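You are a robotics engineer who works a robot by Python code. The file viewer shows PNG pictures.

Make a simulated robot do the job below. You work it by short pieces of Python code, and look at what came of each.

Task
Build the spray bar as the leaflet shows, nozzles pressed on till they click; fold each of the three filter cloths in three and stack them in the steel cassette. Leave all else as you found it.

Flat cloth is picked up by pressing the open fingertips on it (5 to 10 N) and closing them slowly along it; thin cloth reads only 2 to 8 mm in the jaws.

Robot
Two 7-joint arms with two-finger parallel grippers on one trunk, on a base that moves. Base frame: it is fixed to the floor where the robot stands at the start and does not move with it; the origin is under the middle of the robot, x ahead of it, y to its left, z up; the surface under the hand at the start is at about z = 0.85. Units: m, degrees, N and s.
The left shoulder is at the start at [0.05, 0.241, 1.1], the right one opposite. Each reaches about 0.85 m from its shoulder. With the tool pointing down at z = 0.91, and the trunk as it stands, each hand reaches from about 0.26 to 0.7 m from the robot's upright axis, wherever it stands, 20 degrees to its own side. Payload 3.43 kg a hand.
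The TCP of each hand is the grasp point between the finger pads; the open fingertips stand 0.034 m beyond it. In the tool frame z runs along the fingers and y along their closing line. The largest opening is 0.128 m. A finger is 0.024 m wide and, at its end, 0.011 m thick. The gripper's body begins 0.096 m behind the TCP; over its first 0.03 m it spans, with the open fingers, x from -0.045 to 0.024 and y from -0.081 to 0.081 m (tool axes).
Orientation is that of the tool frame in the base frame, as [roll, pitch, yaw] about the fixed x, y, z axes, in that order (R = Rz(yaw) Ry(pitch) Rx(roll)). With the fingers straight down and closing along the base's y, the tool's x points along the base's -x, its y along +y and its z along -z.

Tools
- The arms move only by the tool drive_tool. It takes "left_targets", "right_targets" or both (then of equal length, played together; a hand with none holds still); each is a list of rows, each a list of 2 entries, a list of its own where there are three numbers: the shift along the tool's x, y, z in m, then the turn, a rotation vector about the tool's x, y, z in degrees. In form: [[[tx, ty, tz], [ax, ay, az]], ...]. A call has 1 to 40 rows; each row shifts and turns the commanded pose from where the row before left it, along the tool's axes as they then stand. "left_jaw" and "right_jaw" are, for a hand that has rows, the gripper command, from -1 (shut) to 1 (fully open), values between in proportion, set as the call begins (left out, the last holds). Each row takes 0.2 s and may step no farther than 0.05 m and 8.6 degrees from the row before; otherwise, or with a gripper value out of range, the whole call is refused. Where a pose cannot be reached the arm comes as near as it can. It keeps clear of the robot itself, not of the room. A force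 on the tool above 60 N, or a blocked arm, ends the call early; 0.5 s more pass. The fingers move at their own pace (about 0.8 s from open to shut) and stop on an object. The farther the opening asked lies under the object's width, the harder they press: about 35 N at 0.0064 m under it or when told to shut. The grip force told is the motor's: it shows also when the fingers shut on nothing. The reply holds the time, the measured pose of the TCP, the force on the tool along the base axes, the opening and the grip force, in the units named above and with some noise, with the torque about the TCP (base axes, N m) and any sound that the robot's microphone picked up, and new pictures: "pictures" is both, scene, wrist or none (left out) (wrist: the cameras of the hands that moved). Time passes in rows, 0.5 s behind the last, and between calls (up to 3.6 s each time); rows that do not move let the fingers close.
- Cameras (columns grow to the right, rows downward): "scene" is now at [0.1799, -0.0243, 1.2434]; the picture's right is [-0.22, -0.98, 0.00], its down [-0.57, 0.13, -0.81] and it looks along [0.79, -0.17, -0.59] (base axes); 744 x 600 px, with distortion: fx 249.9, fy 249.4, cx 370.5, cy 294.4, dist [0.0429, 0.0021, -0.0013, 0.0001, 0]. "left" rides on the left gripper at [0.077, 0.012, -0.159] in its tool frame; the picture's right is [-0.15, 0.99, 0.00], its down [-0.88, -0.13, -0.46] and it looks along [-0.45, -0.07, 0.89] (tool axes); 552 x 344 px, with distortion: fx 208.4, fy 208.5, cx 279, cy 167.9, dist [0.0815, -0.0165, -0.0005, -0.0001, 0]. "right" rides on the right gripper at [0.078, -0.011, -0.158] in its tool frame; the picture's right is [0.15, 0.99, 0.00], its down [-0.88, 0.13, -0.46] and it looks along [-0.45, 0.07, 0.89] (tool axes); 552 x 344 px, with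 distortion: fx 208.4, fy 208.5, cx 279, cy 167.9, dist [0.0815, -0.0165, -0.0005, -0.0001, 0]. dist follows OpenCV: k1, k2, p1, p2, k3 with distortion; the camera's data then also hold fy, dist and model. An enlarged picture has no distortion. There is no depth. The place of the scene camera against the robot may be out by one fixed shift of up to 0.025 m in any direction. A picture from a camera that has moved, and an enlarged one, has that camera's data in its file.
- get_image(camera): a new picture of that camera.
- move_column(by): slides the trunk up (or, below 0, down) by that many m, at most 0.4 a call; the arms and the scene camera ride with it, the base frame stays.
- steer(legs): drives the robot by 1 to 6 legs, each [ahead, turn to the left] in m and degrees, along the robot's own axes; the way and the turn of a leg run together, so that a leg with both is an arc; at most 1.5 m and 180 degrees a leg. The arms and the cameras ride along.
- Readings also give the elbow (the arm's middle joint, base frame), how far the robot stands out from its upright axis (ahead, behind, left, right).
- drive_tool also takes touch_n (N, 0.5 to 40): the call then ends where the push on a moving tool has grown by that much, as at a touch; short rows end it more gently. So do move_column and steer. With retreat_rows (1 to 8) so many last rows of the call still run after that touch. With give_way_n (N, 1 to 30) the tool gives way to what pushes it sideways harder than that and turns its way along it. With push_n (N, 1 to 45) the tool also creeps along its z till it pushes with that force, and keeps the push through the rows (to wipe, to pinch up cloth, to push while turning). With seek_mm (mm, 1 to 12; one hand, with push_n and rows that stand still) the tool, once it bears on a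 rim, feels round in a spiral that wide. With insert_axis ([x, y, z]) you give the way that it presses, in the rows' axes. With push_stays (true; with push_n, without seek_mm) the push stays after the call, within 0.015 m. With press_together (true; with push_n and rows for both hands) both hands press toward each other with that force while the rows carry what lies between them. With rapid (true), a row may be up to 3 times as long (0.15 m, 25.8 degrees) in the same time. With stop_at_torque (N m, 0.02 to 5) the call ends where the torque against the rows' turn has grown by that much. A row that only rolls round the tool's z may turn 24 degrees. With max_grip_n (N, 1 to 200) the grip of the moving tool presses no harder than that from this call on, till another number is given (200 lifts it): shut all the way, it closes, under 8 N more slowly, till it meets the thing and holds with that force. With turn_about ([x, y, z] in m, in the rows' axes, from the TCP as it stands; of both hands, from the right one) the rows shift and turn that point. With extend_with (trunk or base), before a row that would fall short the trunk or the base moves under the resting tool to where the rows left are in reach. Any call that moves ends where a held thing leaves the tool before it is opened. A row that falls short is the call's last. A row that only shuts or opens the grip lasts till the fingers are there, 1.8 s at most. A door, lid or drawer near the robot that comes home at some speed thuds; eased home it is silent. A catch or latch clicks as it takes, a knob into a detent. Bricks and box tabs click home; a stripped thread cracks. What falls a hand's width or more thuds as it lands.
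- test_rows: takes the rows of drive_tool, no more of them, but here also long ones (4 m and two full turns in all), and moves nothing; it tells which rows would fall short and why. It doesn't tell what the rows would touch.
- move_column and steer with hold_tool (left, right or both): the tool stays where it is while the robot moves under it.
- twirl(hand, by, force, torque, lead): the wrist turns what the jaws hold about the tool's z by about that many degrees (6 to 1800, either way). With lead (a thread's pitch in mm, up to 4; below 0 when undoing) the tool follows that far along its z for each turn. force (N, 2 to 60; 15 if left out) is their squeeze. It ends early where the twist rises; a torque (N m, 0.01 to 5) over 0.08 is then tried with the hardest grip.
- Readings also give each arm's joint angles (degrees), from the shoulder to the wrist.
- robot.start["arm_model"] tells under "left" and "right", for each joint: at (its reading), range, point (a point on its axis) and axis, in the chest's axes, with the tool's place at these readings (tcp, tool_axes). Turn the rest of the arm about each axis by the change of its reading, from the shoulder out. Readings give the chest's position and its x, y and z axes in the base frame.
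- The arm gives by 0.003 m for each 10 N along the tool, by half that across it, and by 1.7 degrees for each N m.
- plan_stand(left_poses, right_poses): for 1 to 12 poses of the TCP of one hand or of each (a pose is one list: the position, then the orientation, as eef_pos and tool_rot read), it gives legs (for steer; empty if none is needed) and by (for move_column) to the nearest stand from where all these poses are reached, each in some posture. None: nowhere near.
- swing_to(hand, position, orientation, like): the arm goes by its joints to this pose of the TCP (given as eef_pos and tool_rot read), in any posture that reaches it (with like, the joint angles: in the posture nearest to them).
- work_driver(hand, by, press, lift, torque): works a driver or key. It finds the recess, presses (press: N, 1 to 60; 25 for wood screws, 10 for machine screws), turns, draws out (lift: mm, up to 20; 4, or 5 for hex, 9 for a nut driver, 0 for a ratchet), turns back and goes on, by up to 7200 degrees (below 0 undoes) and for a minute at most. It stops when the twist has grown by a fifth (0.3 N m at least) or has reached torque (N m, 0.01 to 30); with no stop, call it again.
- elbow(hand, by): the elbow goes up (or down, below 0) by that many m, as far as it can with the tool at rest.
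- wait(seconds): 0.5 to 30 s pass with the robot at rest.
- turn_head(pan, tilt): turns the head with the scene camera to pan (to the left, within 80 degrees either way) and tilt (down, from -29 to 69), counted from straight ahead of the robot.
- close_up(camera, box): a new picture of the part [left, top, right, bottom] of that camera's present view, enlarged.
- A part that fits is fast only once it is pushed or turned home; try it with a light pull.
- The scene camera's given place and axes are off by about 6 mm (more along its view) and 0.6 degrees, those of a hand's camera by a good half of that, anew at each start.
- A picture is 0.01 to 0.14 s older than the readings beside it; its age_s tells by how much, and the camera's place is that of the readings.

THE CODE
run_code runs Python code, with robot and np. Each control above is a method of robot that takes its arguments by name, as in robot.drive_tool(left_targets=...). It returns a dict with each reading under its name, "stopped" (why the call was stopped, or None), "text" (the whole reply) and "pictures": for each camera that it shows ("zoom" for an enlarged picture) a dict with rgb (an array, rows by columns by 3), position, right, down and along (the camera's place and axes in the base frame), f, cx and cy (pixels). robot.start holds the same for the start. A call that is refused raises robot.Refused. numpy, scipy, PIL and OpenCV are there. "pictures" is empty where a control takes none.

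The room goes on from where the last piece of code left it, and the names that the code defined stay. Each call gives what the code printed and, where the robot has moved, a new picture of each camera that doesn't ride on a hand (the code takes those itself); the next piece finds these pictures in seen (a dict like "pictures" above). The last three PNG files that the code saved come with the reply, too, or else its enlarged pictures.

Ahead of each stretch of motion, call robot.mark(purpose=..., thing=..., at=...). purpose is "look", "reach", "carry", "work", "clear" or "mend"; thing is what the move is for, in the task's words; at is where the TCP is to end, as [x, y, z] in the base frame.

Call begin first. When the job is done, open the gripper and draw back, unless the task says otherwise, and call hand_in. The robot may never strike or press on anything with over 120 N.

Request:
begin()

```text
The code runs in /workdir/runs/start0.
clock: 0.0
left_eef_pos: [0.4242, 0.1203, 1.0714]
left_tool_rot: [-179.9, 0.0, -179.7]
left_wrist_force: [0.0, 0.0, 0.0]
left_wrist_torque: [0.0, 0.0, 0.0]
left_gripper_width: 0.1281
left_grasp_force: 0.0
left_joint angles: [125.8, 30.0, -99.2, 94.2, -58.5, 96.9, -116.1]
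left_elbow: [0.278, 0.379, 1.261]
right_eef_pos: [0.4717, -0.3307, 1.0683]
right_tool_rot: [180.0, 0.0, 179.9]
right_wrist_force: [0.0, 0.0, 0.0]
right_wrist_torque: [0.0, 0.0, 0.0]
right_gripper_width: 0.1281
right_grasp_force: 0.0
right_joint angles: [135.3, 49.2, -119.4, 85.0, -62.8, 99.3, -149.5]
right_elbow: [0.209, -0.465, 1.246]
trunk travel left (down, up): [-0.271, 0.13]
robot x, y, heading: [-0.0026, 0.0014, 0.0]
stands out: [0.52, 0.28, 0.44, 0.54]
chest position: [-0.0, -0.0, 1.1002]
chest axes: [[1.0, 0.0, 0.0], [0.0, 1.0, 0.0], [0.0, 0.0, 1.0]]
head pan, tilt: [-12.4, 35.9]
at 0 s; pictures: scene
```

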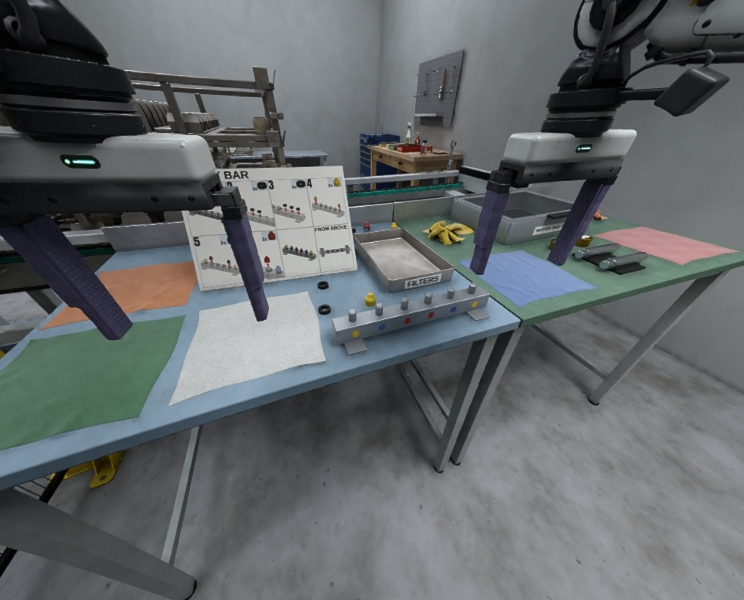

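```python
from PIL import Image
import cv2, os
print(robot.start.keys())
print(robot.start['text'])
p=robot.start['pictures']['scene']
print({k:v for k,v in p.items() if k!='rgb'})
def save(p,name,scale=1):
    im=Image.fromarray(np.asarray(p['rgb']).astype(np.uint8))
    if scale!=1: im=im.resize((int(im.width*scale),int(im.height*scale)),Image.LANCZOS)
    im.save(name)
r=robot.close_up(camera='scene',box=[170,150,370,310]); save(r['pictures']['zoom'],'z1.png')
print(r['text'])
r=robot.close_up(camera='scene',box=[300,200,510,370]); save(r['pictures']['zoom'],'z2.png')
r=robot.get_image(camera='left'); save(r['pictures']['left'],'z3.png',2)
```

```text
dict_keys(['stopped', 'text', 'clock', 'left_eef_pos', 'left_tool_rot', 'left_wrist_force', 'left_wrist_torque', 'left_gripper_width', 'left_grasp_force', 'left_joint angles', 'left_elbow', 'right_eef_pos', 'right_tool_rot', 'right_wrist_force', 'right_wrist_torque', 'right_gripper_width', 'right_grasp_force', 'right_joint angles', 'right_elbow', 'trunk travel left (down, up)', 'robot x, y, heading', 'stands out', 'chest position', 'chest axes', 'head pan, tilt', 'pictures', 'arm_model'])
clock: 0.0
left_eef_pos: [0.4242, 0.1203, 1.0714]
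left_tool_rot: [-179.9, 0.0, -179.7]
left_wrist_force: [0.0, 0.0, 0.0]
left_wrist_torque: [0.0, 0.0, 0.0]
left_gripper_width: 0.1281
left_grasp_force: 0.0
left_joint angles: [125.8, 30.0, -99.2, 94.2, -58.5, 96.9, -116.1]
left_elbow: [0.278, 0.379, 1.261]
right_eef_pos: [0.4717, -0.3307, 1.0683]
right_tool_rot: [180.0, 0.0, 179.9]
right_wrist_force: [0.0, 0.0, 0.0]
right_wrist_torque: [0.0, 0.0, 0.0]
right_gripper_width: 0.1281
right_grasp_force: 0.0
right_joint angles: [135.3, 49.2, -119.4, 85.0, -62.8, 99.3, -149.5]
right_elbow: [0.209, -0.465, 1.246]
trunk travel left (down, up): [-0.271, 0.13]
robot x, y, heading: [-0.0026, 0.0014, 0.0]
stands out: [0.52, 0.28, 0.44, 0.54]
chest position: [-0.0, -0.0, 1.1002]
chest axes: [[1.0, 0.0, 0.0], [0.0, 1.0, 0.0], [0.0, 0.0, 1.0]]
head pan, tilt: [-12.4, 35.9]
{'position': array([ 0.1799, -0.0243,  1.2434]), 'right': array([-0.2154, -0.9765,  0.    ]), 'down': array([-0.5721,  0.1262, -0.8104]), 'along': array([ 0.7914, -0.1746, -0.5858]), 'f': 249.9, 'cx': 370.5, 'cy': 294.4, 'fy': 249.4, 'dist': array([ 0.0429,  0.0021, -0.0013,  0.0001,  0.    ]), 'model': 'radial', 'age_s': 0.083}
3.81 times; it has an f, cx and cy of its own
at 0 s; pictures: z1.png, z2.png, z3.png
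```

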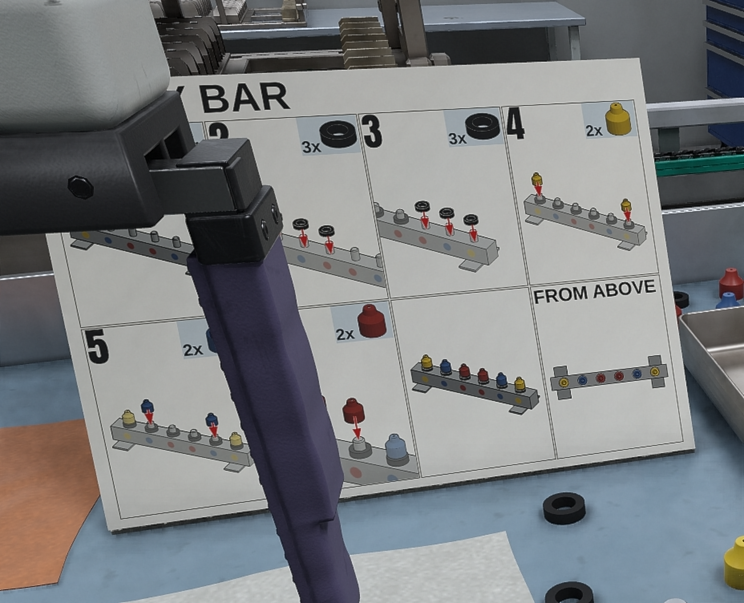

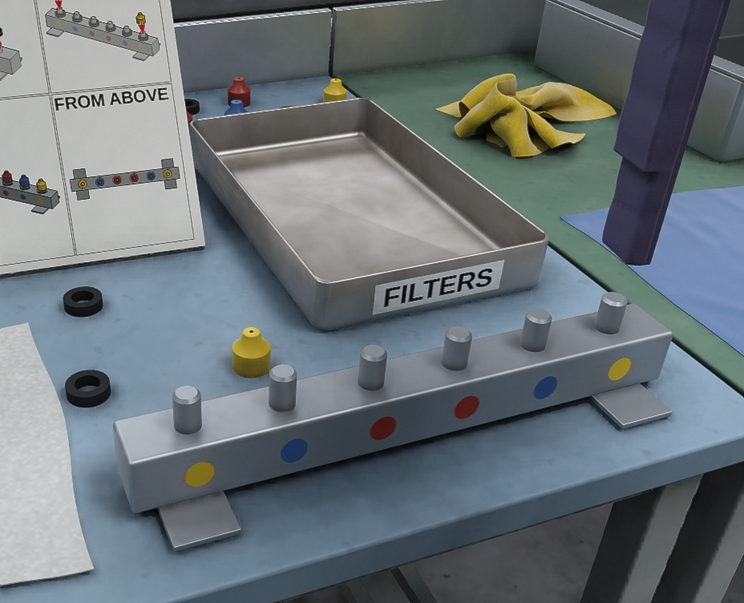

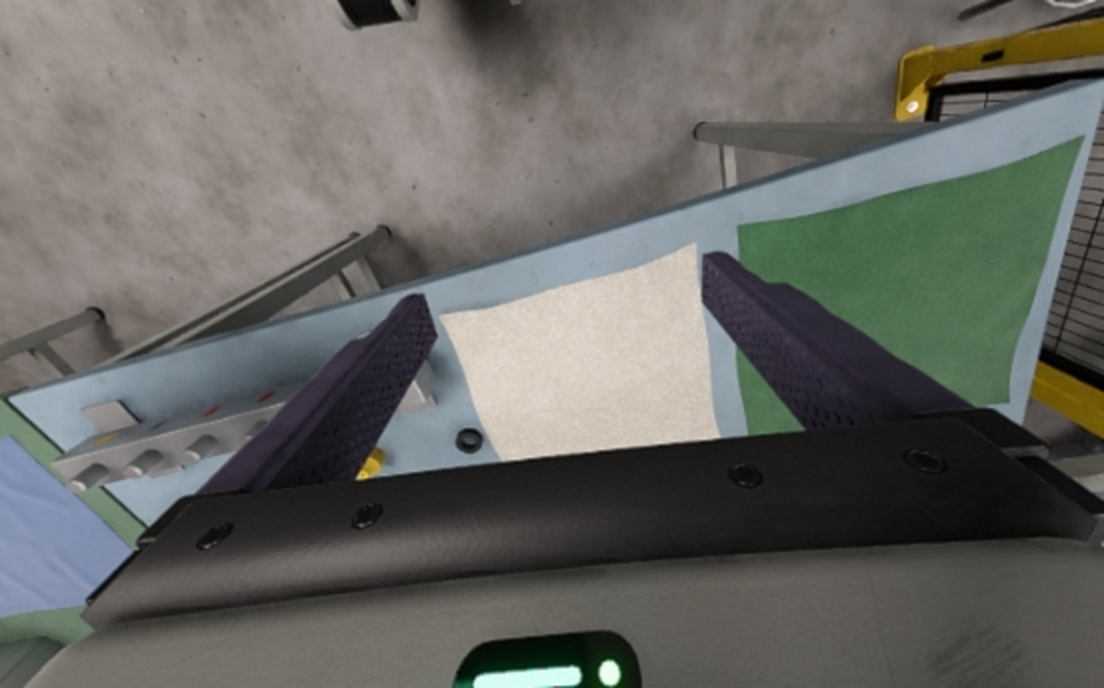

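```python
r=robot.get_image(camera='right'); save(r['pictures']['right'],'z1.png',2); pr0=r['pictures']['right']
print({k:v for k,v in pr0.items() if k!='rgb'})
r=robot.close_up(camera='scene',box=[420,160,744,340]); save(r['pictures']['zoom'],'z2.png')
r=robot.close_up(camera='scene',box=[0,200,330,470]); save(r['pictures']['zoom'],'z3.png')
print(robot.start['arm_model'])
```

```text
{'position': array([ 0.3944, -0.3415,  1.2262]), 'right': array([-0.1443,  0.9896, -0.0012]), 'down': array([0.8807, 0.129 , 0.4558]), 'along': array([ 0.4512,  0.0646, -0.89  ]), 'f': 208.4, 'cx': 279.0, 'cy': 167.9, 'fy': 208.5, 'dist': array([ 0.0815, -0.0165, -0.0005, -0.0001,  0.    ]), 'model': 'radial', 'age_s': 0.103}
{'left': {'at': [125.82, 29.99, -99.17, 94.24, -58.5, 96.91, -116.05], 'range': [[-66.0, 170.0], [-23.0, 147.0], [-147.0, 147.0], [2.0, 144.0], [-164.0, 164.0], [-115.0, 115.0], [-172.0, 172.0]], 'point': [[0.05, 0.1768, 0.0], [0.05, 0.2412, 0.0], [0.1153, 0.2876, 0.0471], [0.2776, 0.379, 0.1603], [0.3346, 0.3023, 0.1824], [0.4243, 0.1208, 0.2072], [0.4243, 0.1207, 0.1522]], 'axis': [[0.0, -1.0, 0.0], [-0.5853, 0.0, 0.8108], [-0.7023, -0.4998, -0.507], [0.5133, 0.138, -0.8471], [-0.4401, 0.8897, -0.1217], [0.8964, 0.4432, -0.0014], [0.0006, 0.0019, 1.0]], 'slides': [False, False, False, False, False, False, False], 'tcp': [0.4242, 0.1203, -0.0288], 'tool_axes': [[-1.0, -0.0045, 0.0006], [-0.0045, 1.0, -0.0019], [-0.0006, -0.0019, -1.0]]}, 'right': {'at': [135.27, 49.24, -119.43, 84.99, -62.81, 99.35, -149.47], 'range': [[-66.0, 170.0], [-23.0, 147.0], [-147.0, 147.0], [2.0, 144.0], [-164.0, 164.0], [-115.0, 115.0], [-172.0, 172.0]], 'point': [[0.05, -0.1767, 0.0], [0.05, -0.2411, 0.0], [0.0927, -0.3116, 0.0431], [0.2087, -0.4646, 0.1462], [0.2981, -0.4326, 0.1709], [0.4716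, -0.3306, 0.2041], [0.4716, -0.3306, 0.1491]], 'axis': [[0.0, -1.0, 0.0], [0.7104, 0.0, -0.7038], [0.4595, -0.7574, 0.4638], [-0.3568, 0.3208, 0.8774], [0.8504, 0.5003, 0.1629], [-0.507, 0.862, -0.0006], [0.0007, -0.0003, -1.0]], 'slides': [False, False, False, False, False, False, False], 'tcp': [0.4717, -0.3306, -0.0319], 'tool_axes': [[-1.0, 0.0011, -0.0007], [0.0011, 1.0, -0.0003], [0.0007, -0.0003, -1.0]]}}
at 0 s; pictures: z1.png, z2.png, z3.png
```

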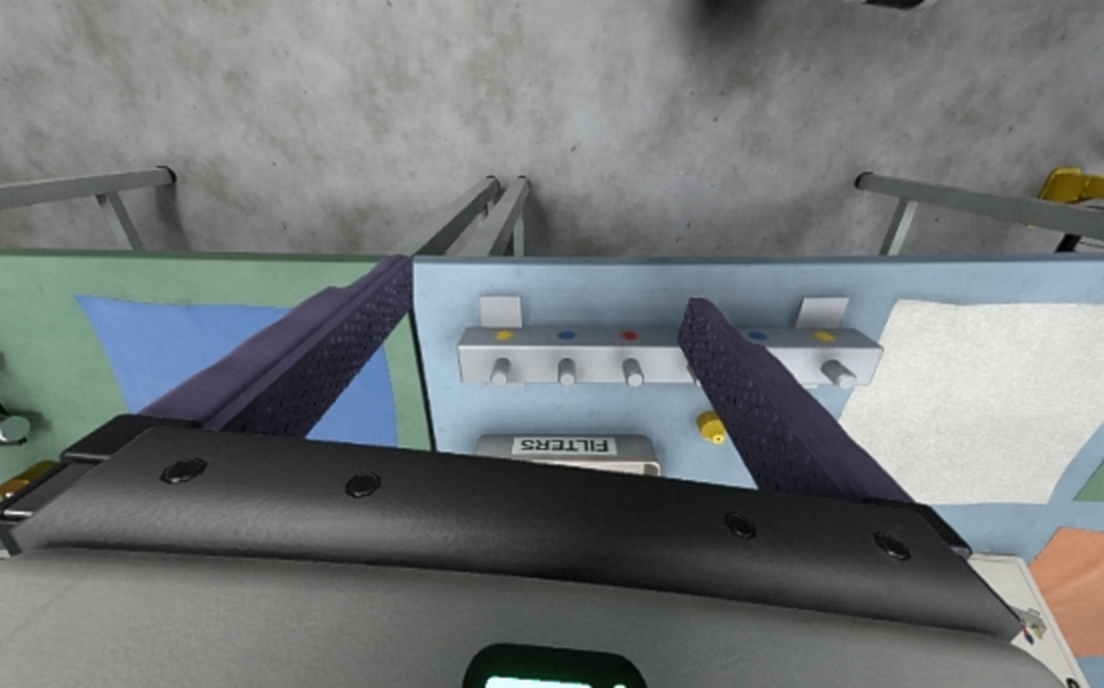

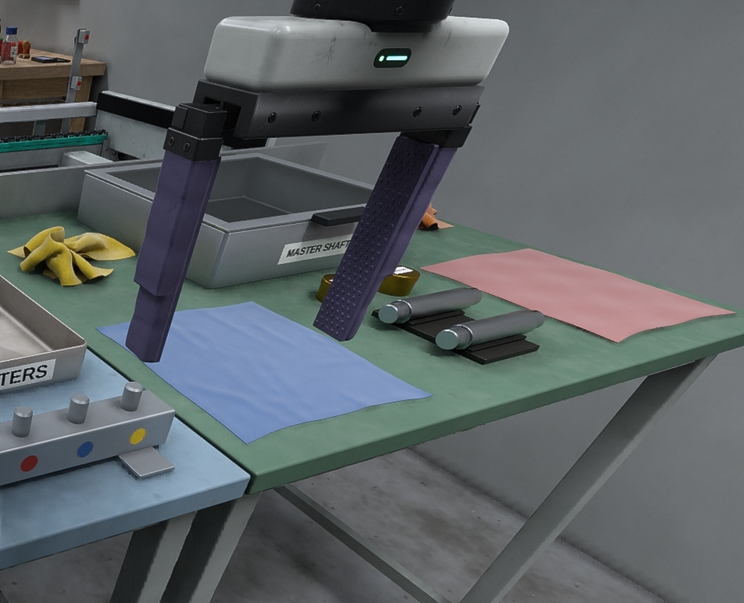

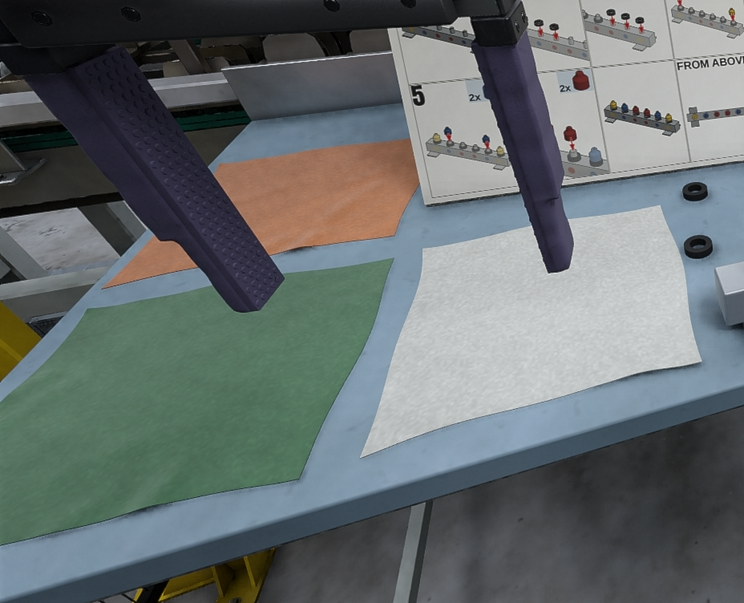

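```python
from scipy.spatial.transform import Rotation as Rot
def camK(p):
    fx=p['f']; fy=p.get('fy',fx)
    K=np.array([[fx,0,p['cx']],[0,fy,p['cy']],[0,0,1.]])
    d=np.array(p.get('dist',np.zeros(5)),float) if p.get('dist',None) is not None else np.zeros(5)
    R=np.array([p['right'],p['down'],p['along']],float)
    return K,d,R,np.array(p['position'],float)
def proj(p,P):
    K,d,R,c=camK(p); P=np.atleast_2d(np.array(P,float))
    Q=(P-c)@R.T
    x=Q[:,0]/Q[:,2]; y=Q[:,1]/Q[:,2]; r2=x*x+y*y
    k=1+d[0]*r2+d[1]*r2**2+d[4]*r2**3
    xd=x*k+2*d[2]*x*y+d[3]*(r2+2*x*x); yd=y*k+d[2]*(r2+2*y*y)+2*d[3]*x*y
    uv=np.stack([K[0,0]*xd+K[0,2],K[1,1]*yd+K[1,2]],1)
    uv[(Q[:,2]<=0)|(r2>5)]=-1000
    return uv
def ray(p,uv):
    K,d,R,c=camK(p)
    n=cv2.undistortPointsIter(np.array([[uv]],float),K,d,None,None,(cv2.TERM_CRITERIA_COUNT|cv2.TERM_CRITERIA_EPS,50,1e-9))[0,0]
    v=R.T@np.array([n[0],n[1],1.]); return c,v/np.linalg.norm(v)
def onz(p,uv,z):
    c,v=ray(p,uv); return c+v*(z-c[2])/v[2]
def tri(obs):
    A=np.zeros((3,3)); b=np.zeros(3); rs=[]
    for p,uv in obs:
        c,v=ray(p,uv); M=np.eye(3)-np.outer(v,v); A+=M; b+=M@c; rs.append((c,M))
    X=np.linalg.solve(A,b)
    return X,[float(np.linalg.norm(M@(X-c))) for c,M in rs]
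def ortho(p,xr,yr,z,res=0.001,grid=0.05):
    xs=np.arange(xr[1],xr[0],-res); ys=np.arange(yr[1],yr[0],-res)
    X,Y=np.meshgrid(xs,ys,indexing='ij')
    uv=proj(p,np.stack([X.ravel(),Y.ravel(),np.full(X.size,z)],1)).astype(np.float32)
    im=cv2.remap(np.ascontiguousarray(p['rgb']).astype(np.uint8),uv[:,0].reshape(X.shape),uv[:,1].reshape(X.shape),cv2.INTER_CUBIC)
    if grid:
        ov=im.copy()
        for x in np.arange(np.ceil(xr[0]/grid)*grid,xr[1],grid):
            i=int(round((xr[1]-x)/res)); cv2.line(ov,(0,i),(im.shape[1],i),(255,255,0),1)
        for y in np.arange(np.ceil(yr[0]/grid)*grid,yr[1],grid):
            j=int(round((yr[1]-y)/res)); cv2.line(ov,(j,0),(j,im.shape[0]),(255,255,0),1)
        im=cv2.addWeighted(ov,0.3,im,0.7,0)
        for x in np.arange(np.ceil(xr[0]/grid)*grid,xr[1],grid):
            i=int(round((xr[1]-x)/res)); cv2.putText(im,'%.2f'%x,(2,i-2),0,0.4,(255,0,0),1)
        for y in np.arange(np.ceil(yr[0]/grid)*grid,yr[1],grid):
            j=int(round((yr[1]-y)/res)); cv2.putText(im,'%.2f'%y,(j+2,12),0,0.4,(255,0,0),1)
    return im
def sv(im,name): Image.fromarray(im).save(name)
ps0=robot.get_image(camera='scene')['pictures']['scene']
pl0=robot.get_image(camera='left')['pictures']['left']
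sv(ortho(ps0,(0.3,1.2),(-0.7,0.6),0.85),'z1.png')
sv(ortho(pr0,(0.3,1.2),(-0.7,0.6),0.85),'z2.png')
sv(ortho(pl0,(0.3,1.2),(-0.7,0.6),0.85),'z3.png')
```

```text
at 0 s; pictures: z1.png, z2.png, z3.png
```

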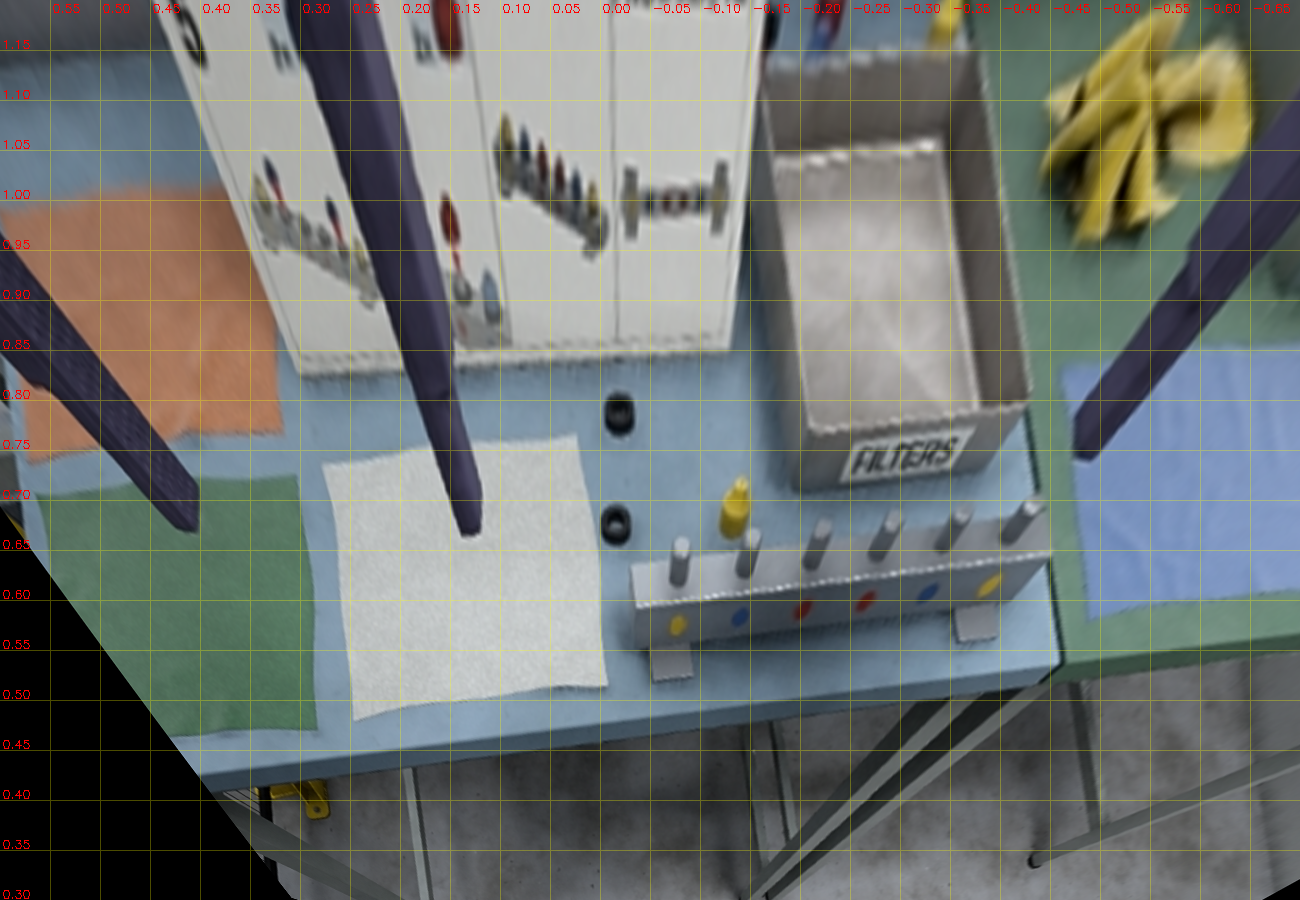

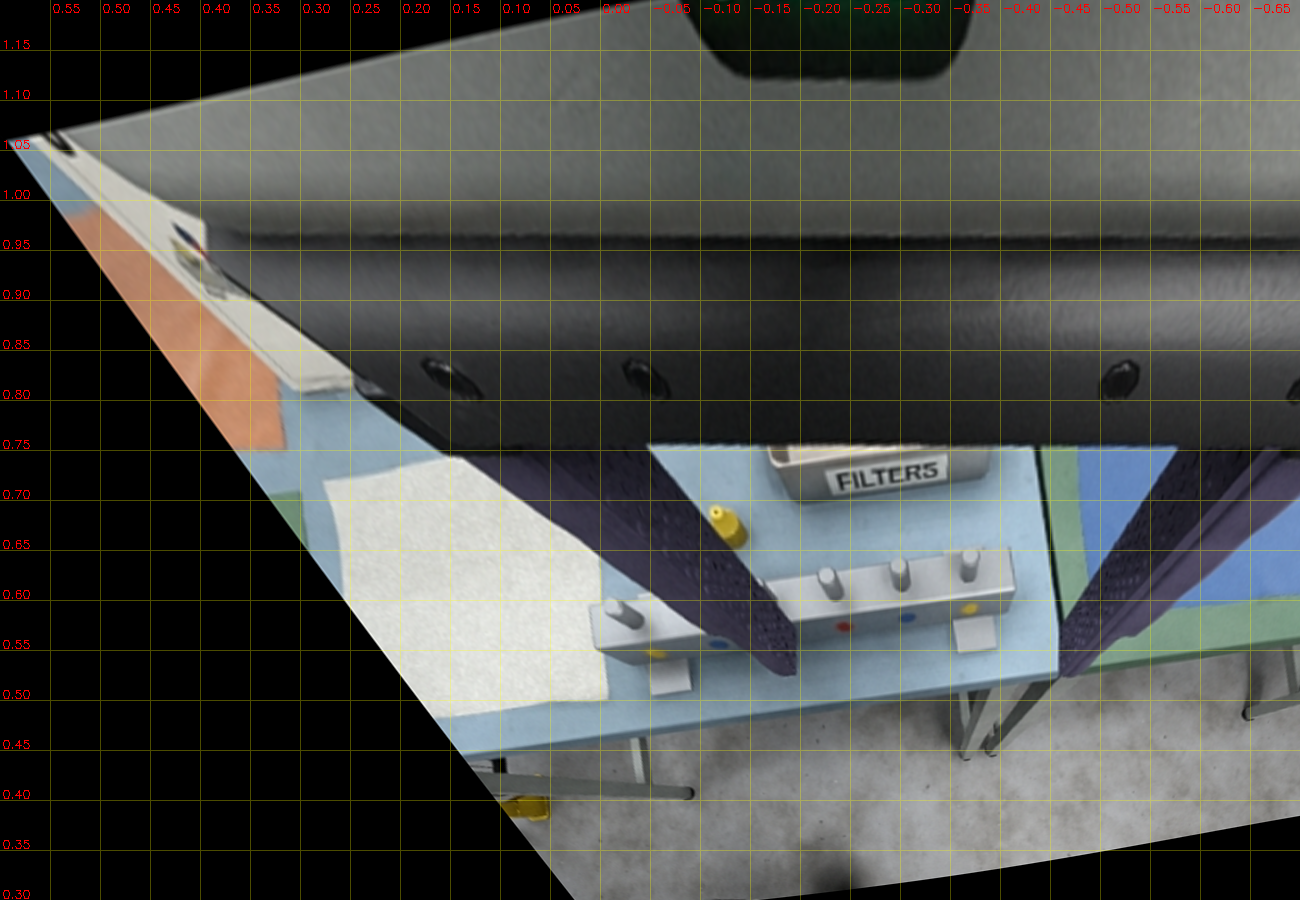

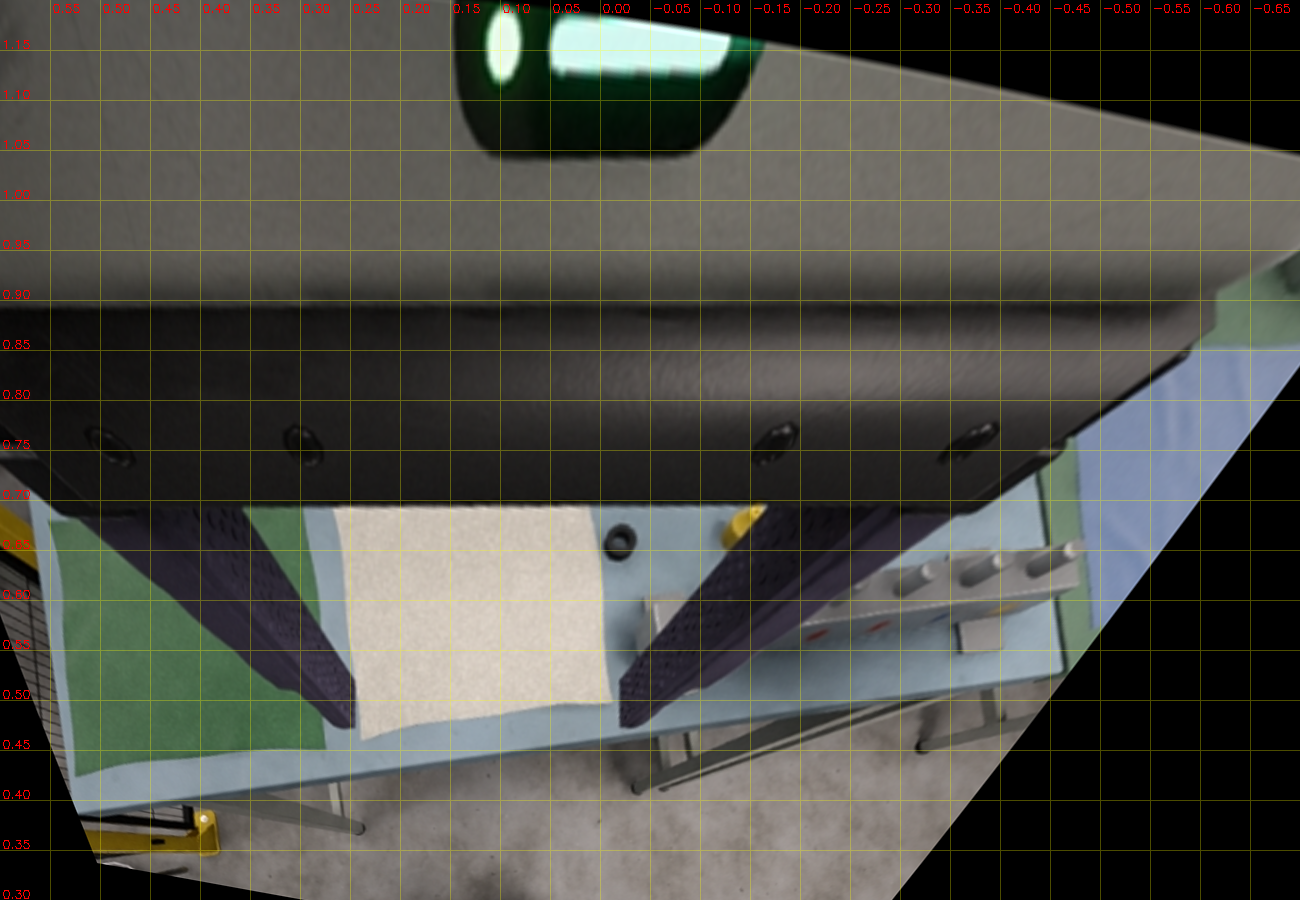

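```python
r=robot.close_up(camera='scene',box=[335,195,435,275]); pz=r['pictures']['zoom']; save(pz,'z1.png')
print({k:v for k,v in pz.items() if k!='rgb'})
r=robot.close_up(camera='scene',box=[90,170,260,310]); save(r['pictures']['zoom'],'z2.png')
r=robot.close_up(camera='scene',box=[260,165,370,285]); save(r['pictures']['zoom'],'z3.png')
```

```text
{'position': array([ 0.1799, -0.0243,  1.2434]), 'right': array([-0.2154, -0.9765,  0.    ]), 'down': array([-0.5721,  0.1262, -0.8104]), 'along': array([ 0.7914, -0.1746, -0.5858]), 'f': 1864.7, 'cx': 264.2, 'cy': 742.1, 'age_s': 0.083}
at 0 s; pictures: z1.png, z2.png, z3.png
```

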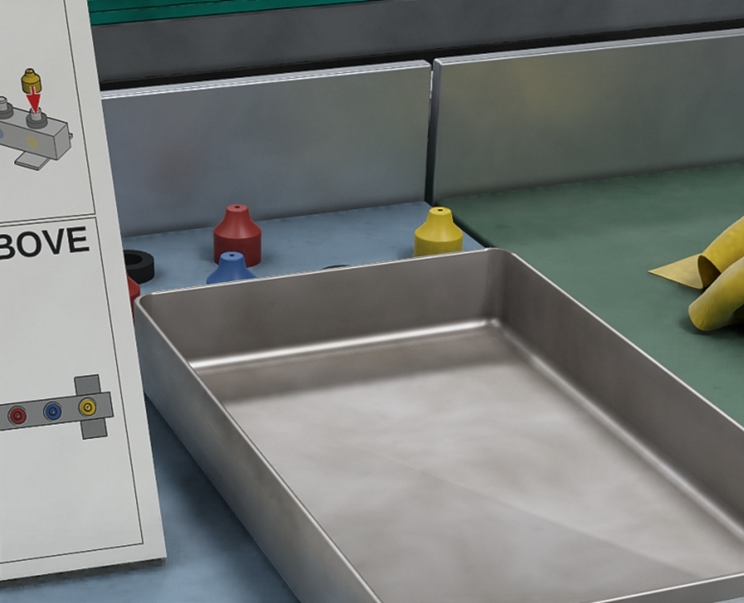

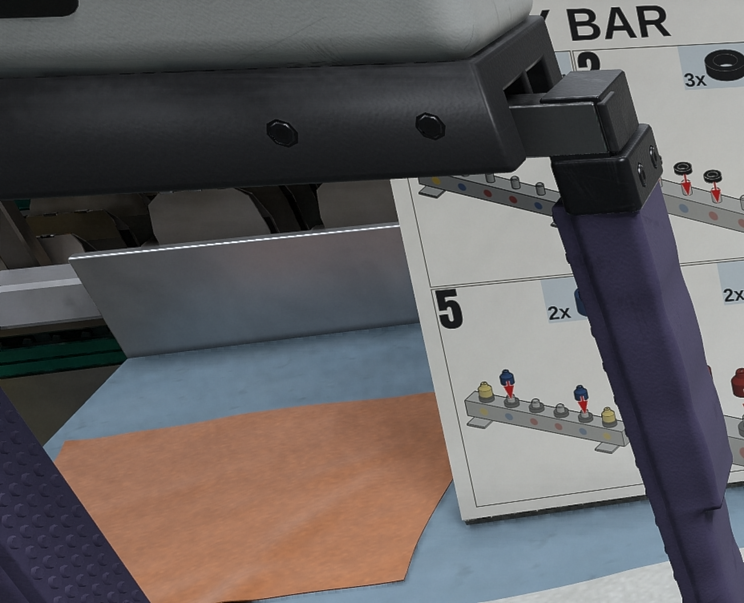

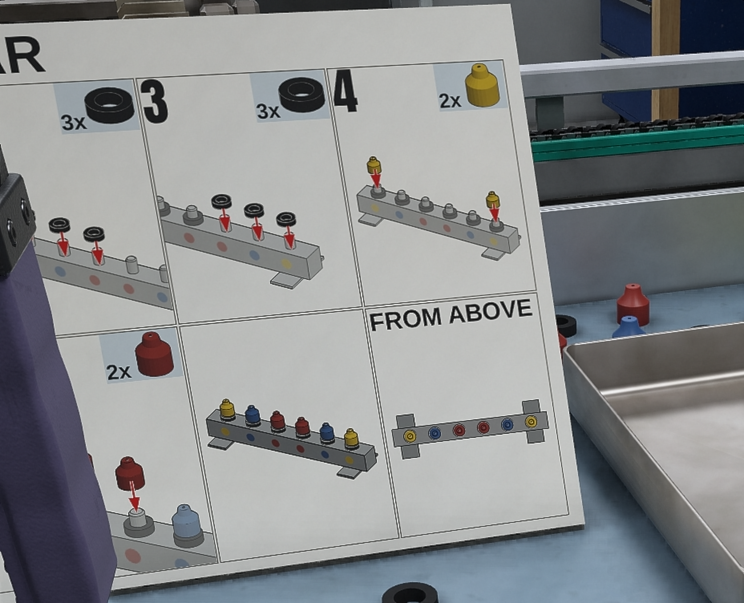

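```python
for n,uv in dict(red=(237,262),yellow=(438,258),washer=(135,275),wall_r=(428,202),wall_l=(120,235)).items():
    print(n,onz(pz,uv,0.85))
print('wall top', tri([(pz,(428,62))]+[(pz,(428,62.01))])[0] if False else '')
print(onz(pl0,(190,12),0.0),onz(pl0,(190,12),0.1),onz(pr0,(445,3),0.0))
for x,y in [(1.17,-0.2),(1.17,-0.33),(1.15,-0.05)]:
    for pit in (0,20,35,50):
        R=Rot.from_euler('z',8,degrees=True)*Rot.from_euler('y',-pit,degrees=True)*Rot.from_euler('xyz',[180,0,180],degrees=True)
        e=R.as_euler('xyz',degrees=True)
        r=robot.plan_stand(right_poses=[[x,y,0.885,*e]])
        print(x,y,pit,R.as_matrix()[:,2].round(2),r['text'].replace('\n',' | '))
```

```text
red [ 1.16232436 -0.22545851  0.85      ]
yellow [ 1.1438286 -0.3369769  0.85     ]
washer [ 1.1558344  -0.16669096  0.85      ]
wall_r [ 1.23119876 -0.35703163  0.85      ]
wall_l [ 1.21734057 -0.16792271  0.85      ]
wall top 
[ 0.10676352 -0.25422413  0.        ] [ 0.1262376  -0.22283893  0.1       ] [8.81451599e-02 3.63723389e-01 2.22044605e-16]
1.17 -0.2 0 [-0.  0. -1.] legs: None | by: None
1.17 -0.2 20 [ 0.34  0.05 -0.94] legs: [[0.0, -36.9], [0.375, 0.0], [0.0, 126.9]] | by: -0.1
1.17 -0.2 35 [ 0.57  0.08 -0.82] legs: [[0.0, -36.9], [0.375, 0.0], [0.0, 126.9]] | by: -0.1
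1.17 -0.2 50 [ 0.76  0.11 -0.64] legs: [[0.0, -26.6], [0.3354, 0.0], [0.0, 116.6]] | by: -0.1
1.17 -0.33 0 [-0.  0. -1.] legs: None | by: None
1.17 -0.33 20 [ 0.34  0.05 -0.94] legs: None | by: None
1.17 -0.33 35 [ 0.57  0.08 -0.82] legs: [[0.0, -36.9], [0.375, 0.0], [0.0, 66.9]] | by: 0.0
1.17 -0.33 50 [ 0.76  0.11 -0.64] legs: [[0.0, -36.9], [0.375, 0.0], [0.0, 66.9]] | by: 0.0
1.15 -0.05 0 [-0.  0. -1.] legs: None | by: None
1.15 -0.05 20 [ 0.34  0.05 -0.94] legs: [[0.0, -14.0], [0.3092, 0.0], [0.0, 104.0]] | by: -0.1
1.15 -0.05 35 [ 0.57  0.08 -0.82] legs: [[0.0, -14.0], [0.3092, 0.0], [0.0, 104.0]] | by: -0.1
1.15 -0.05 50 [ 0.76  0.11 -0.64] legs: [[0.225, 0.0], [0.0, 60.0]] | by: 0.0
at 0 s; pictures: scene
```

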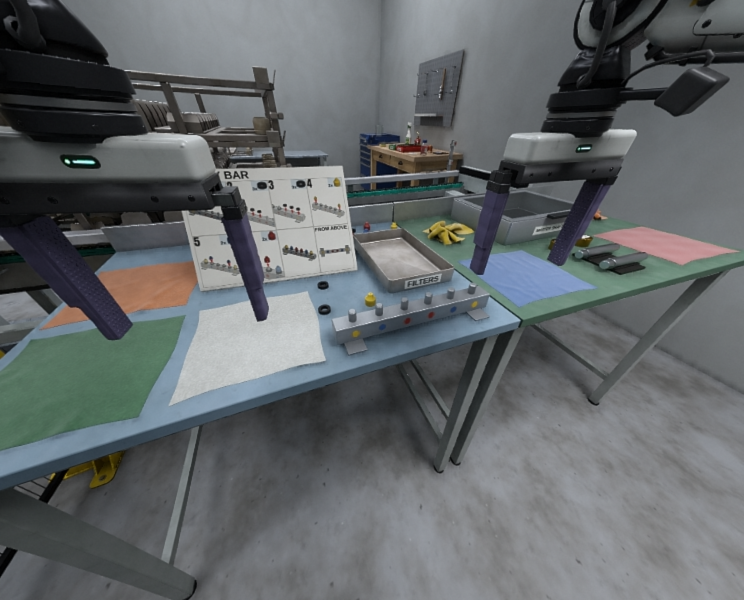

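```python
robot.mark(purpose='look',thing='room between the robot and the bench',at=[0.4717,-0.3307,1.0683])
r=robot.turn_head(pan=0,tilt=69); pd=r['pictures']['scene']; save(pd,'z1.png',1.6)
print(r['text']); print({k:v for k,v in pd.items() if k!='rgb'})
```

```text
clock: 1.4
left_eef_pos: [0.4242, 0.1203, 1.0714]
left_tool_rot: [-179.9, 0.0, -179.7]
left_wrist_force: [0.0, 0.0, 0.0]
left_wrist_torque: [0.01, 0.0, 0.0]
left_gripper_width: 0.1281
left_grasp_force: 0.1
left_joint angles: [125.8, 30.0, -99.2, 94.2, -58.5, 96.9, -116.1]
left_elbow: [0.278, 0.379, 1.261]
right_eef_pos: [0.4717, -0.3307, 1.0683]
right_tool_rot: [180.0, 0.0, 179.9]
right_wrist_force: [-0.1, 0.1, -0.1]
right_wrist_torque: [-0.04, -0.01, 0.0]
right_gripper_width: 0.1281
right_grasp_force: 0.0
right_joint angles: [135.3, 49.2, -119.4, 85.0, -62.8, 99.3, -149.5]
right_elbow: [0.209, -0.465, 1.246]
trunk travel left (down, up): [-0.271, 0.13]
robot x, y, heading: [-0.0026, 0.0014, 0.0]
stands out: [0.52, 0.28, 0.44, 0.54]
chest position: [-0.0, -0.0, 1.1002]
chest axes: [[1.0, 0.0, 0.0], [0.0, 1.0, 0.0], [0.0, 0.0, 1.0]]
head pan, tilt: [0.0, 68.8]
{'position': array([0.137 , 0.    , 1.1903]), 'right': array([-3.e-04, -1.e+00,  0.e+00]), 'down': array([-9.323e-01,  3.000e-04, -3.616e-01]), 'along': array([ 3.616e-01, -1.000e-04, -9.323e-01]), 'f': 249.9, 'cx': 370.5, 'cy': 294.4, 'fy': 249.4, 'dist': array([ 0.0429,  0.0021, -0.0013,  0.0001,  0.    ]), 'model': 'radial', 'age_s': 0.1}
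at 1 s; pictures: scene, z1.png
```

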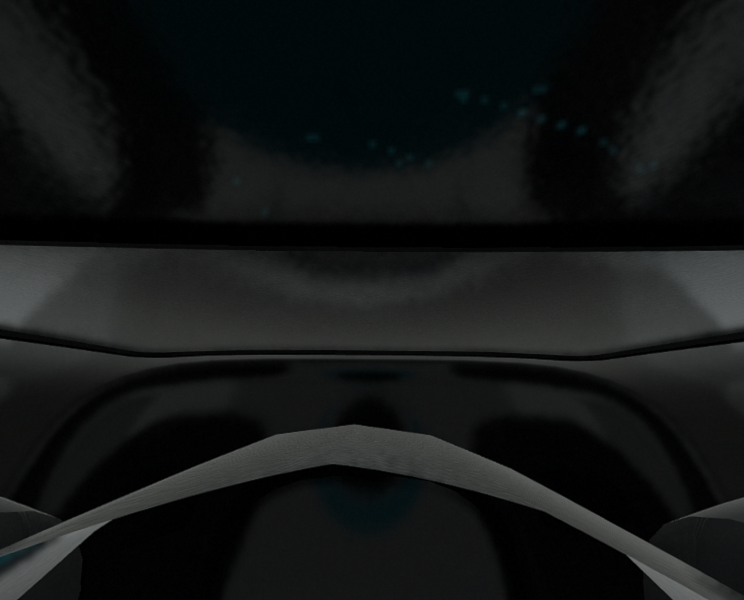

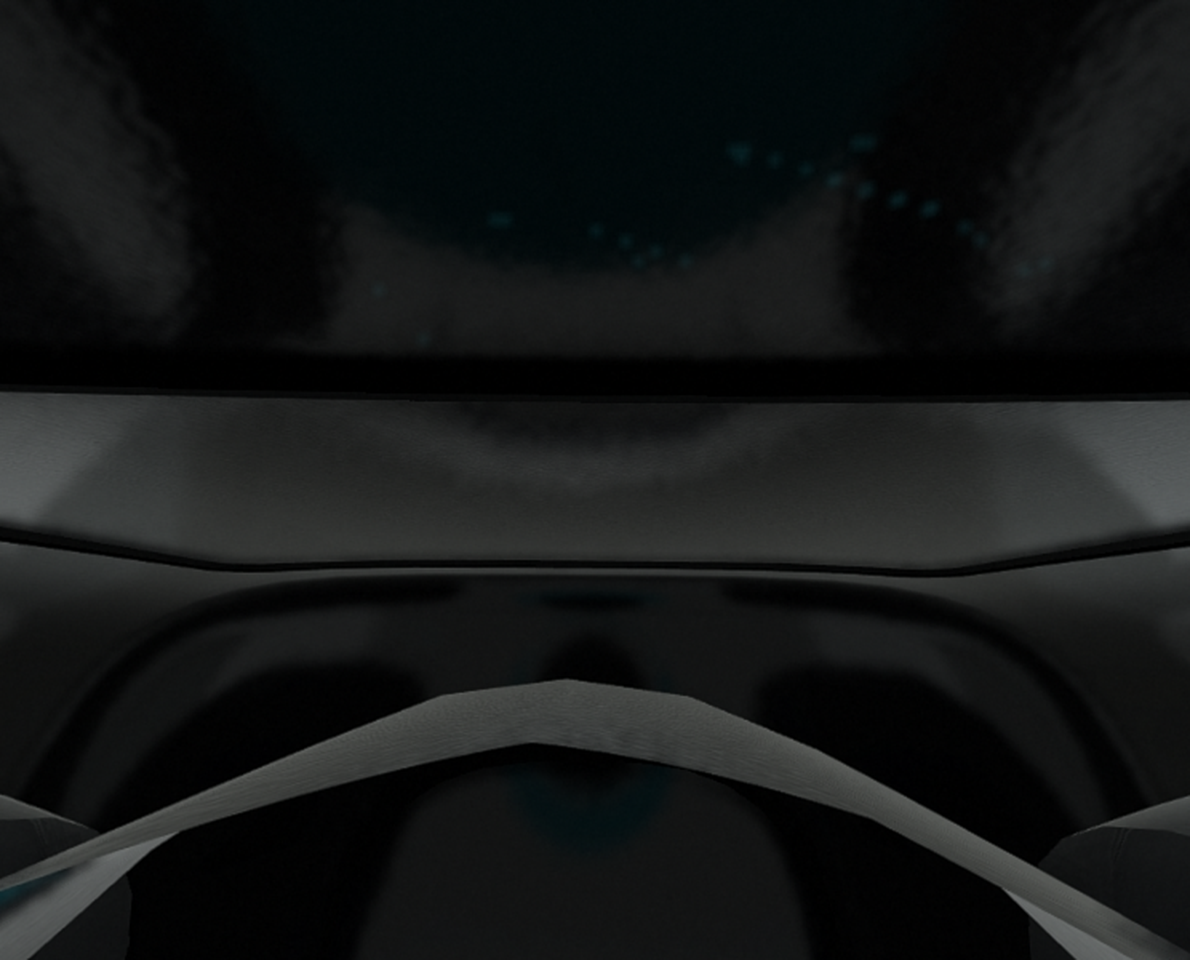

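```python
r=robot.turn_head(pan=0,tilt=45); pd=r['pictures']['scene']; save(pd,'z1.png',1.6)
print({k:v for k,v in pd.items() if k!='rgb'})
r=robot.close_up(camera='left',box=[120,0,340,130]); save(r['pictures']['zoom'],'z2.png'); pa=r['pictures']['zoom']
r=robot.close_up(camera='right',box=[300,0,520,130]); save(r['pictures']['zoom'],'z3.png'); pb=r['pictures']['zoom']
```

```text
{'position': array([0.1732, 0.    , 1.2263]), 'right': array([-3.e-04, -1.e+00,  0.e+00]), 'down': array([-7.060e-01,  2.000e-04, -7.082e-01]), 'along': array([ 7.082e-01, -2.000e-04, -7.060e-01]), 'f': 249.9, 'cx': 370.5, 'cy': 294.4, 'fy': 249.4, 'dist': array([ 0.0429,  0.0021, -0.0013,  0.0001,  0.    ]), 'model': 'radial', 'age_s': 0.083}
at 3 s; pictures: scene, z1.png, z2.png, z3.png
```

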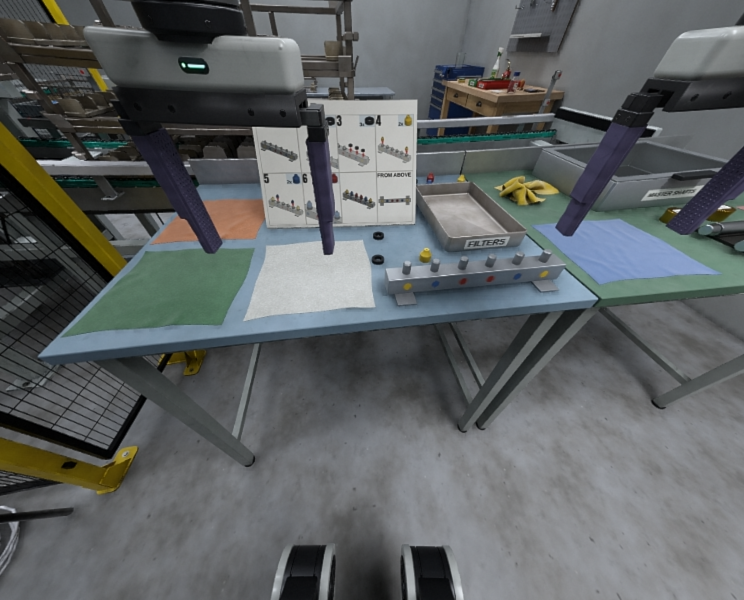

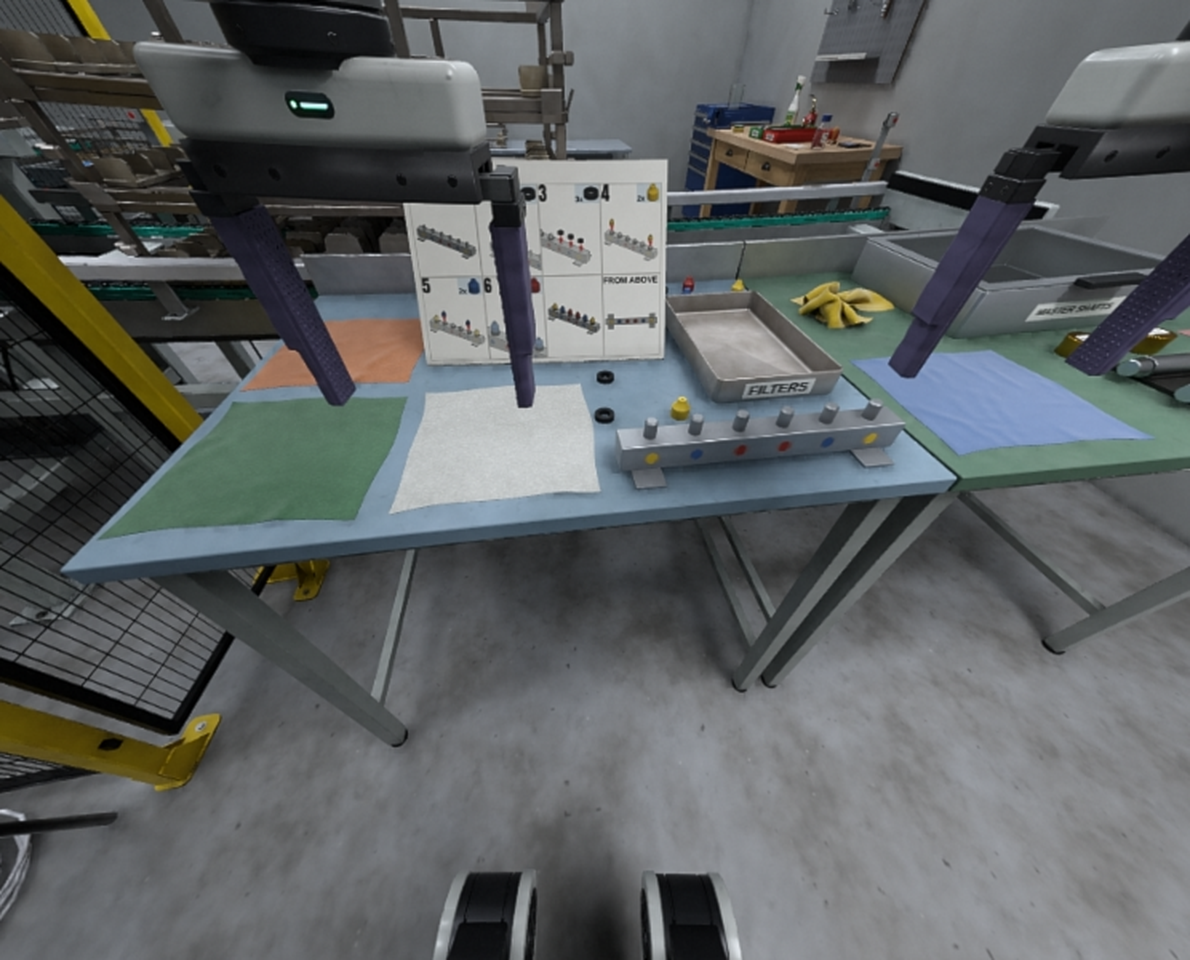

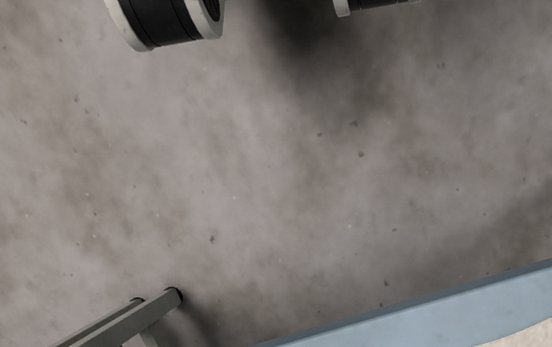

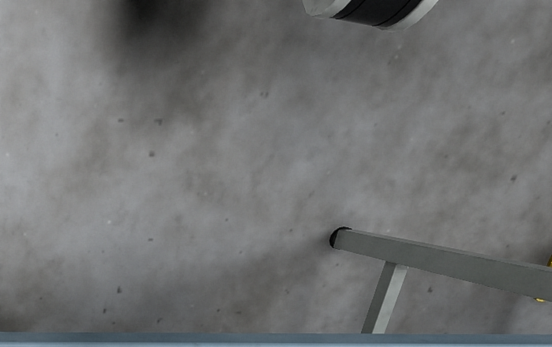

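```python
print('knee L',tri([(pd,(306,545)),(pb,(375,30))]),'knee R',tri([(pd,(428,545)),(pa,(180,45))]))
for n,uv in dict(legL=(250,463),legR=(463,430),legR2=(481,427),post=(118,470)).items(): print(n,onz(pd,uv,0.0))
for n,uv in dict(cL=(38,356),cR=(598,299),bL=(197,185),bR=(461,174)).items(): print(n,onz(pd,uv,0.85))
def stand_of(legs):
    x,y,h=-0.0026,0.0014,0
    for a,t in legs:
        x+=a*np.cos(np.radians(h)); y+=a*np.sin(np.radians(h)); h+=t
    return round(x,3),round(y,3),round(h,1)
for P in [(-1.5,0),(-1.2,0.3),(0.9,-0.2),(0.95,-0.2),(1.0,-0.2),(1.05,-0.2),(1.1,-0.2),(1.13,-0.2),(1.0,0.45),(1.05,0.45),(1.1,-0.9),(1.2,-0.9)]:
    r=robot.plan_stand(right_poses=[[P[0],P[1],0.885,180,0,180]])
    print(P,r['legs'],r['by'],stand_of(r['legs']) if r['legs'] is not None else None)
```

```text
knee L (array([0.19128027, 0.14886652, 0.39932631]), [0.002612244484262276, 0.0026122444842622706]) knee R (array([ 0.18705912, -0.13027716,  0.38832274]), [0.003414825845194675, 0.0034148258451946662])
legL [0.42742852 0.49089518 0.        ]
legR [ 0.54649644 -0.4114157   0.        ]
legR2 [ 0.55988649 -0.4946488   0.        ]
post [0.42139076 0.99274136 0.        ]
cL [0.40866999 0.53618468 0.85      ]
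cR [ 0.53660393 -0.46037674  0.85      ]
bL [1.11116271 0.62707907 0.85      ]
bR [ 1.23388457 -0.36250813  0.85      ]
(-1.5, 0) None None None
(-1.2, 0.3) [[0.0, -20.6], [-0.6408, 0.0], [0.0, -39.4]] 0.0 (np.float64(-0.602), np.float64(0.227), -60.0)
(0.9, -0.2) [[0.0, -14.0], [0.3092, 0.0], [0.0, 29.0]] 0.0 (np.float64(0.297), np.float64(-0.073), 15.0)
(0.95, -0.2) [[0.0, -18.4], [0.2372, 0.0], [0.0, 78.4]] 0.0 (np.float64(0.222), np.float64(-0.073), 60.0)
(1.0, -0.2) [[0.0, -26.6], [0.3354, 0.0], [0.0, 116.6]] -0.1 (np.float64(0.297), np.float64(-0.149), 90.0)
(1.05, -0.2) [[0.0, -36.9], [0.375, 0.0], [0.0, 126.9]] -0.1 (np.float64(0.297), np.float64(-0.224), 90.0)
(1.1, -0.2) [[0.0, -36.9], [0.375, 0.0], [0.0, 126.9]] -0.1 (np.float64(0.297), np.float64(-0.224), 90.0)
(1.13, -0.2) None None None
(1.0, 0.45) [[0.0, 45.0], [0.3182, 0.0], [0.0, 45.0]] 0.0 (np.float64(0.222), np.float64(0.226), 90.0)
(1.05, 0.45) None None None
(1.1, -0.9) [[0.0, -67.4], [0.975, 0.0], [0.0, 157.4]] 0.0 (np.float64(0.372), np.float64(-0.899), 90.0)
(1.2, -0.9) None None None
at 3 s; pictures: scene
```

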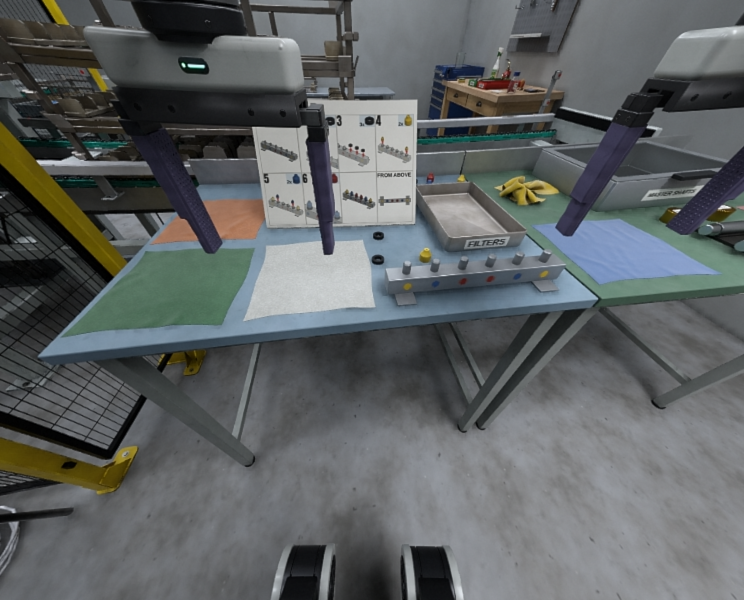

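```python
TH=np.radians(7.7); U=np.array([np.cos(TH),np.sin(TH),0]); V=np.array([-np.sin(TH),np.cos(TH),0]); Z=np.array([0,0,1.])
def T(P): P=np.array(P,float); return np.array([P@U,P@V,P[2]])
def B(t): return U*t[0]+V*t[1]+Z*t[2]
def onplane(p,uv,P0,n):
    c,v=ray(p,uv); return c+v*((np.array(P0)-c)@n)/(v@n)
def above(p,uv,P0):
    # height on the vertical line through P0
    c,v=ray(p,uv); d=np.array(P0)[:2]-c[:2]; t=d@v[:2]/(v[:2]@v[:2]); return c+v*t
r=robot.close_up(camera='scene',box=[245,90,425,235]); pL=r['pictures']['zoom']; save(pL,'z1.png')
r=robot.close_up(camera='scene',box=[365,165,575,315]); pC=r['pictures']['zoom']; save(pC,'z2.png')
b1=onz(pd,(268,228),0.85); b2=onz(pd,(415,223.5),0.85); e=(b2-b1)/np.linalg.norm(b2-b1)
print(T(b1),T(b2), T(onplane(pd,(417,99.5),b2,e)))
```

```text
[0.85256288 0.1810814  0.85      ] [ 0.82301535 -0.24438229  0.85      ] [ 0.98230246 -0.25544443  1.1131605 ]
at 3 s; pictures: z1.png, z2.png
```

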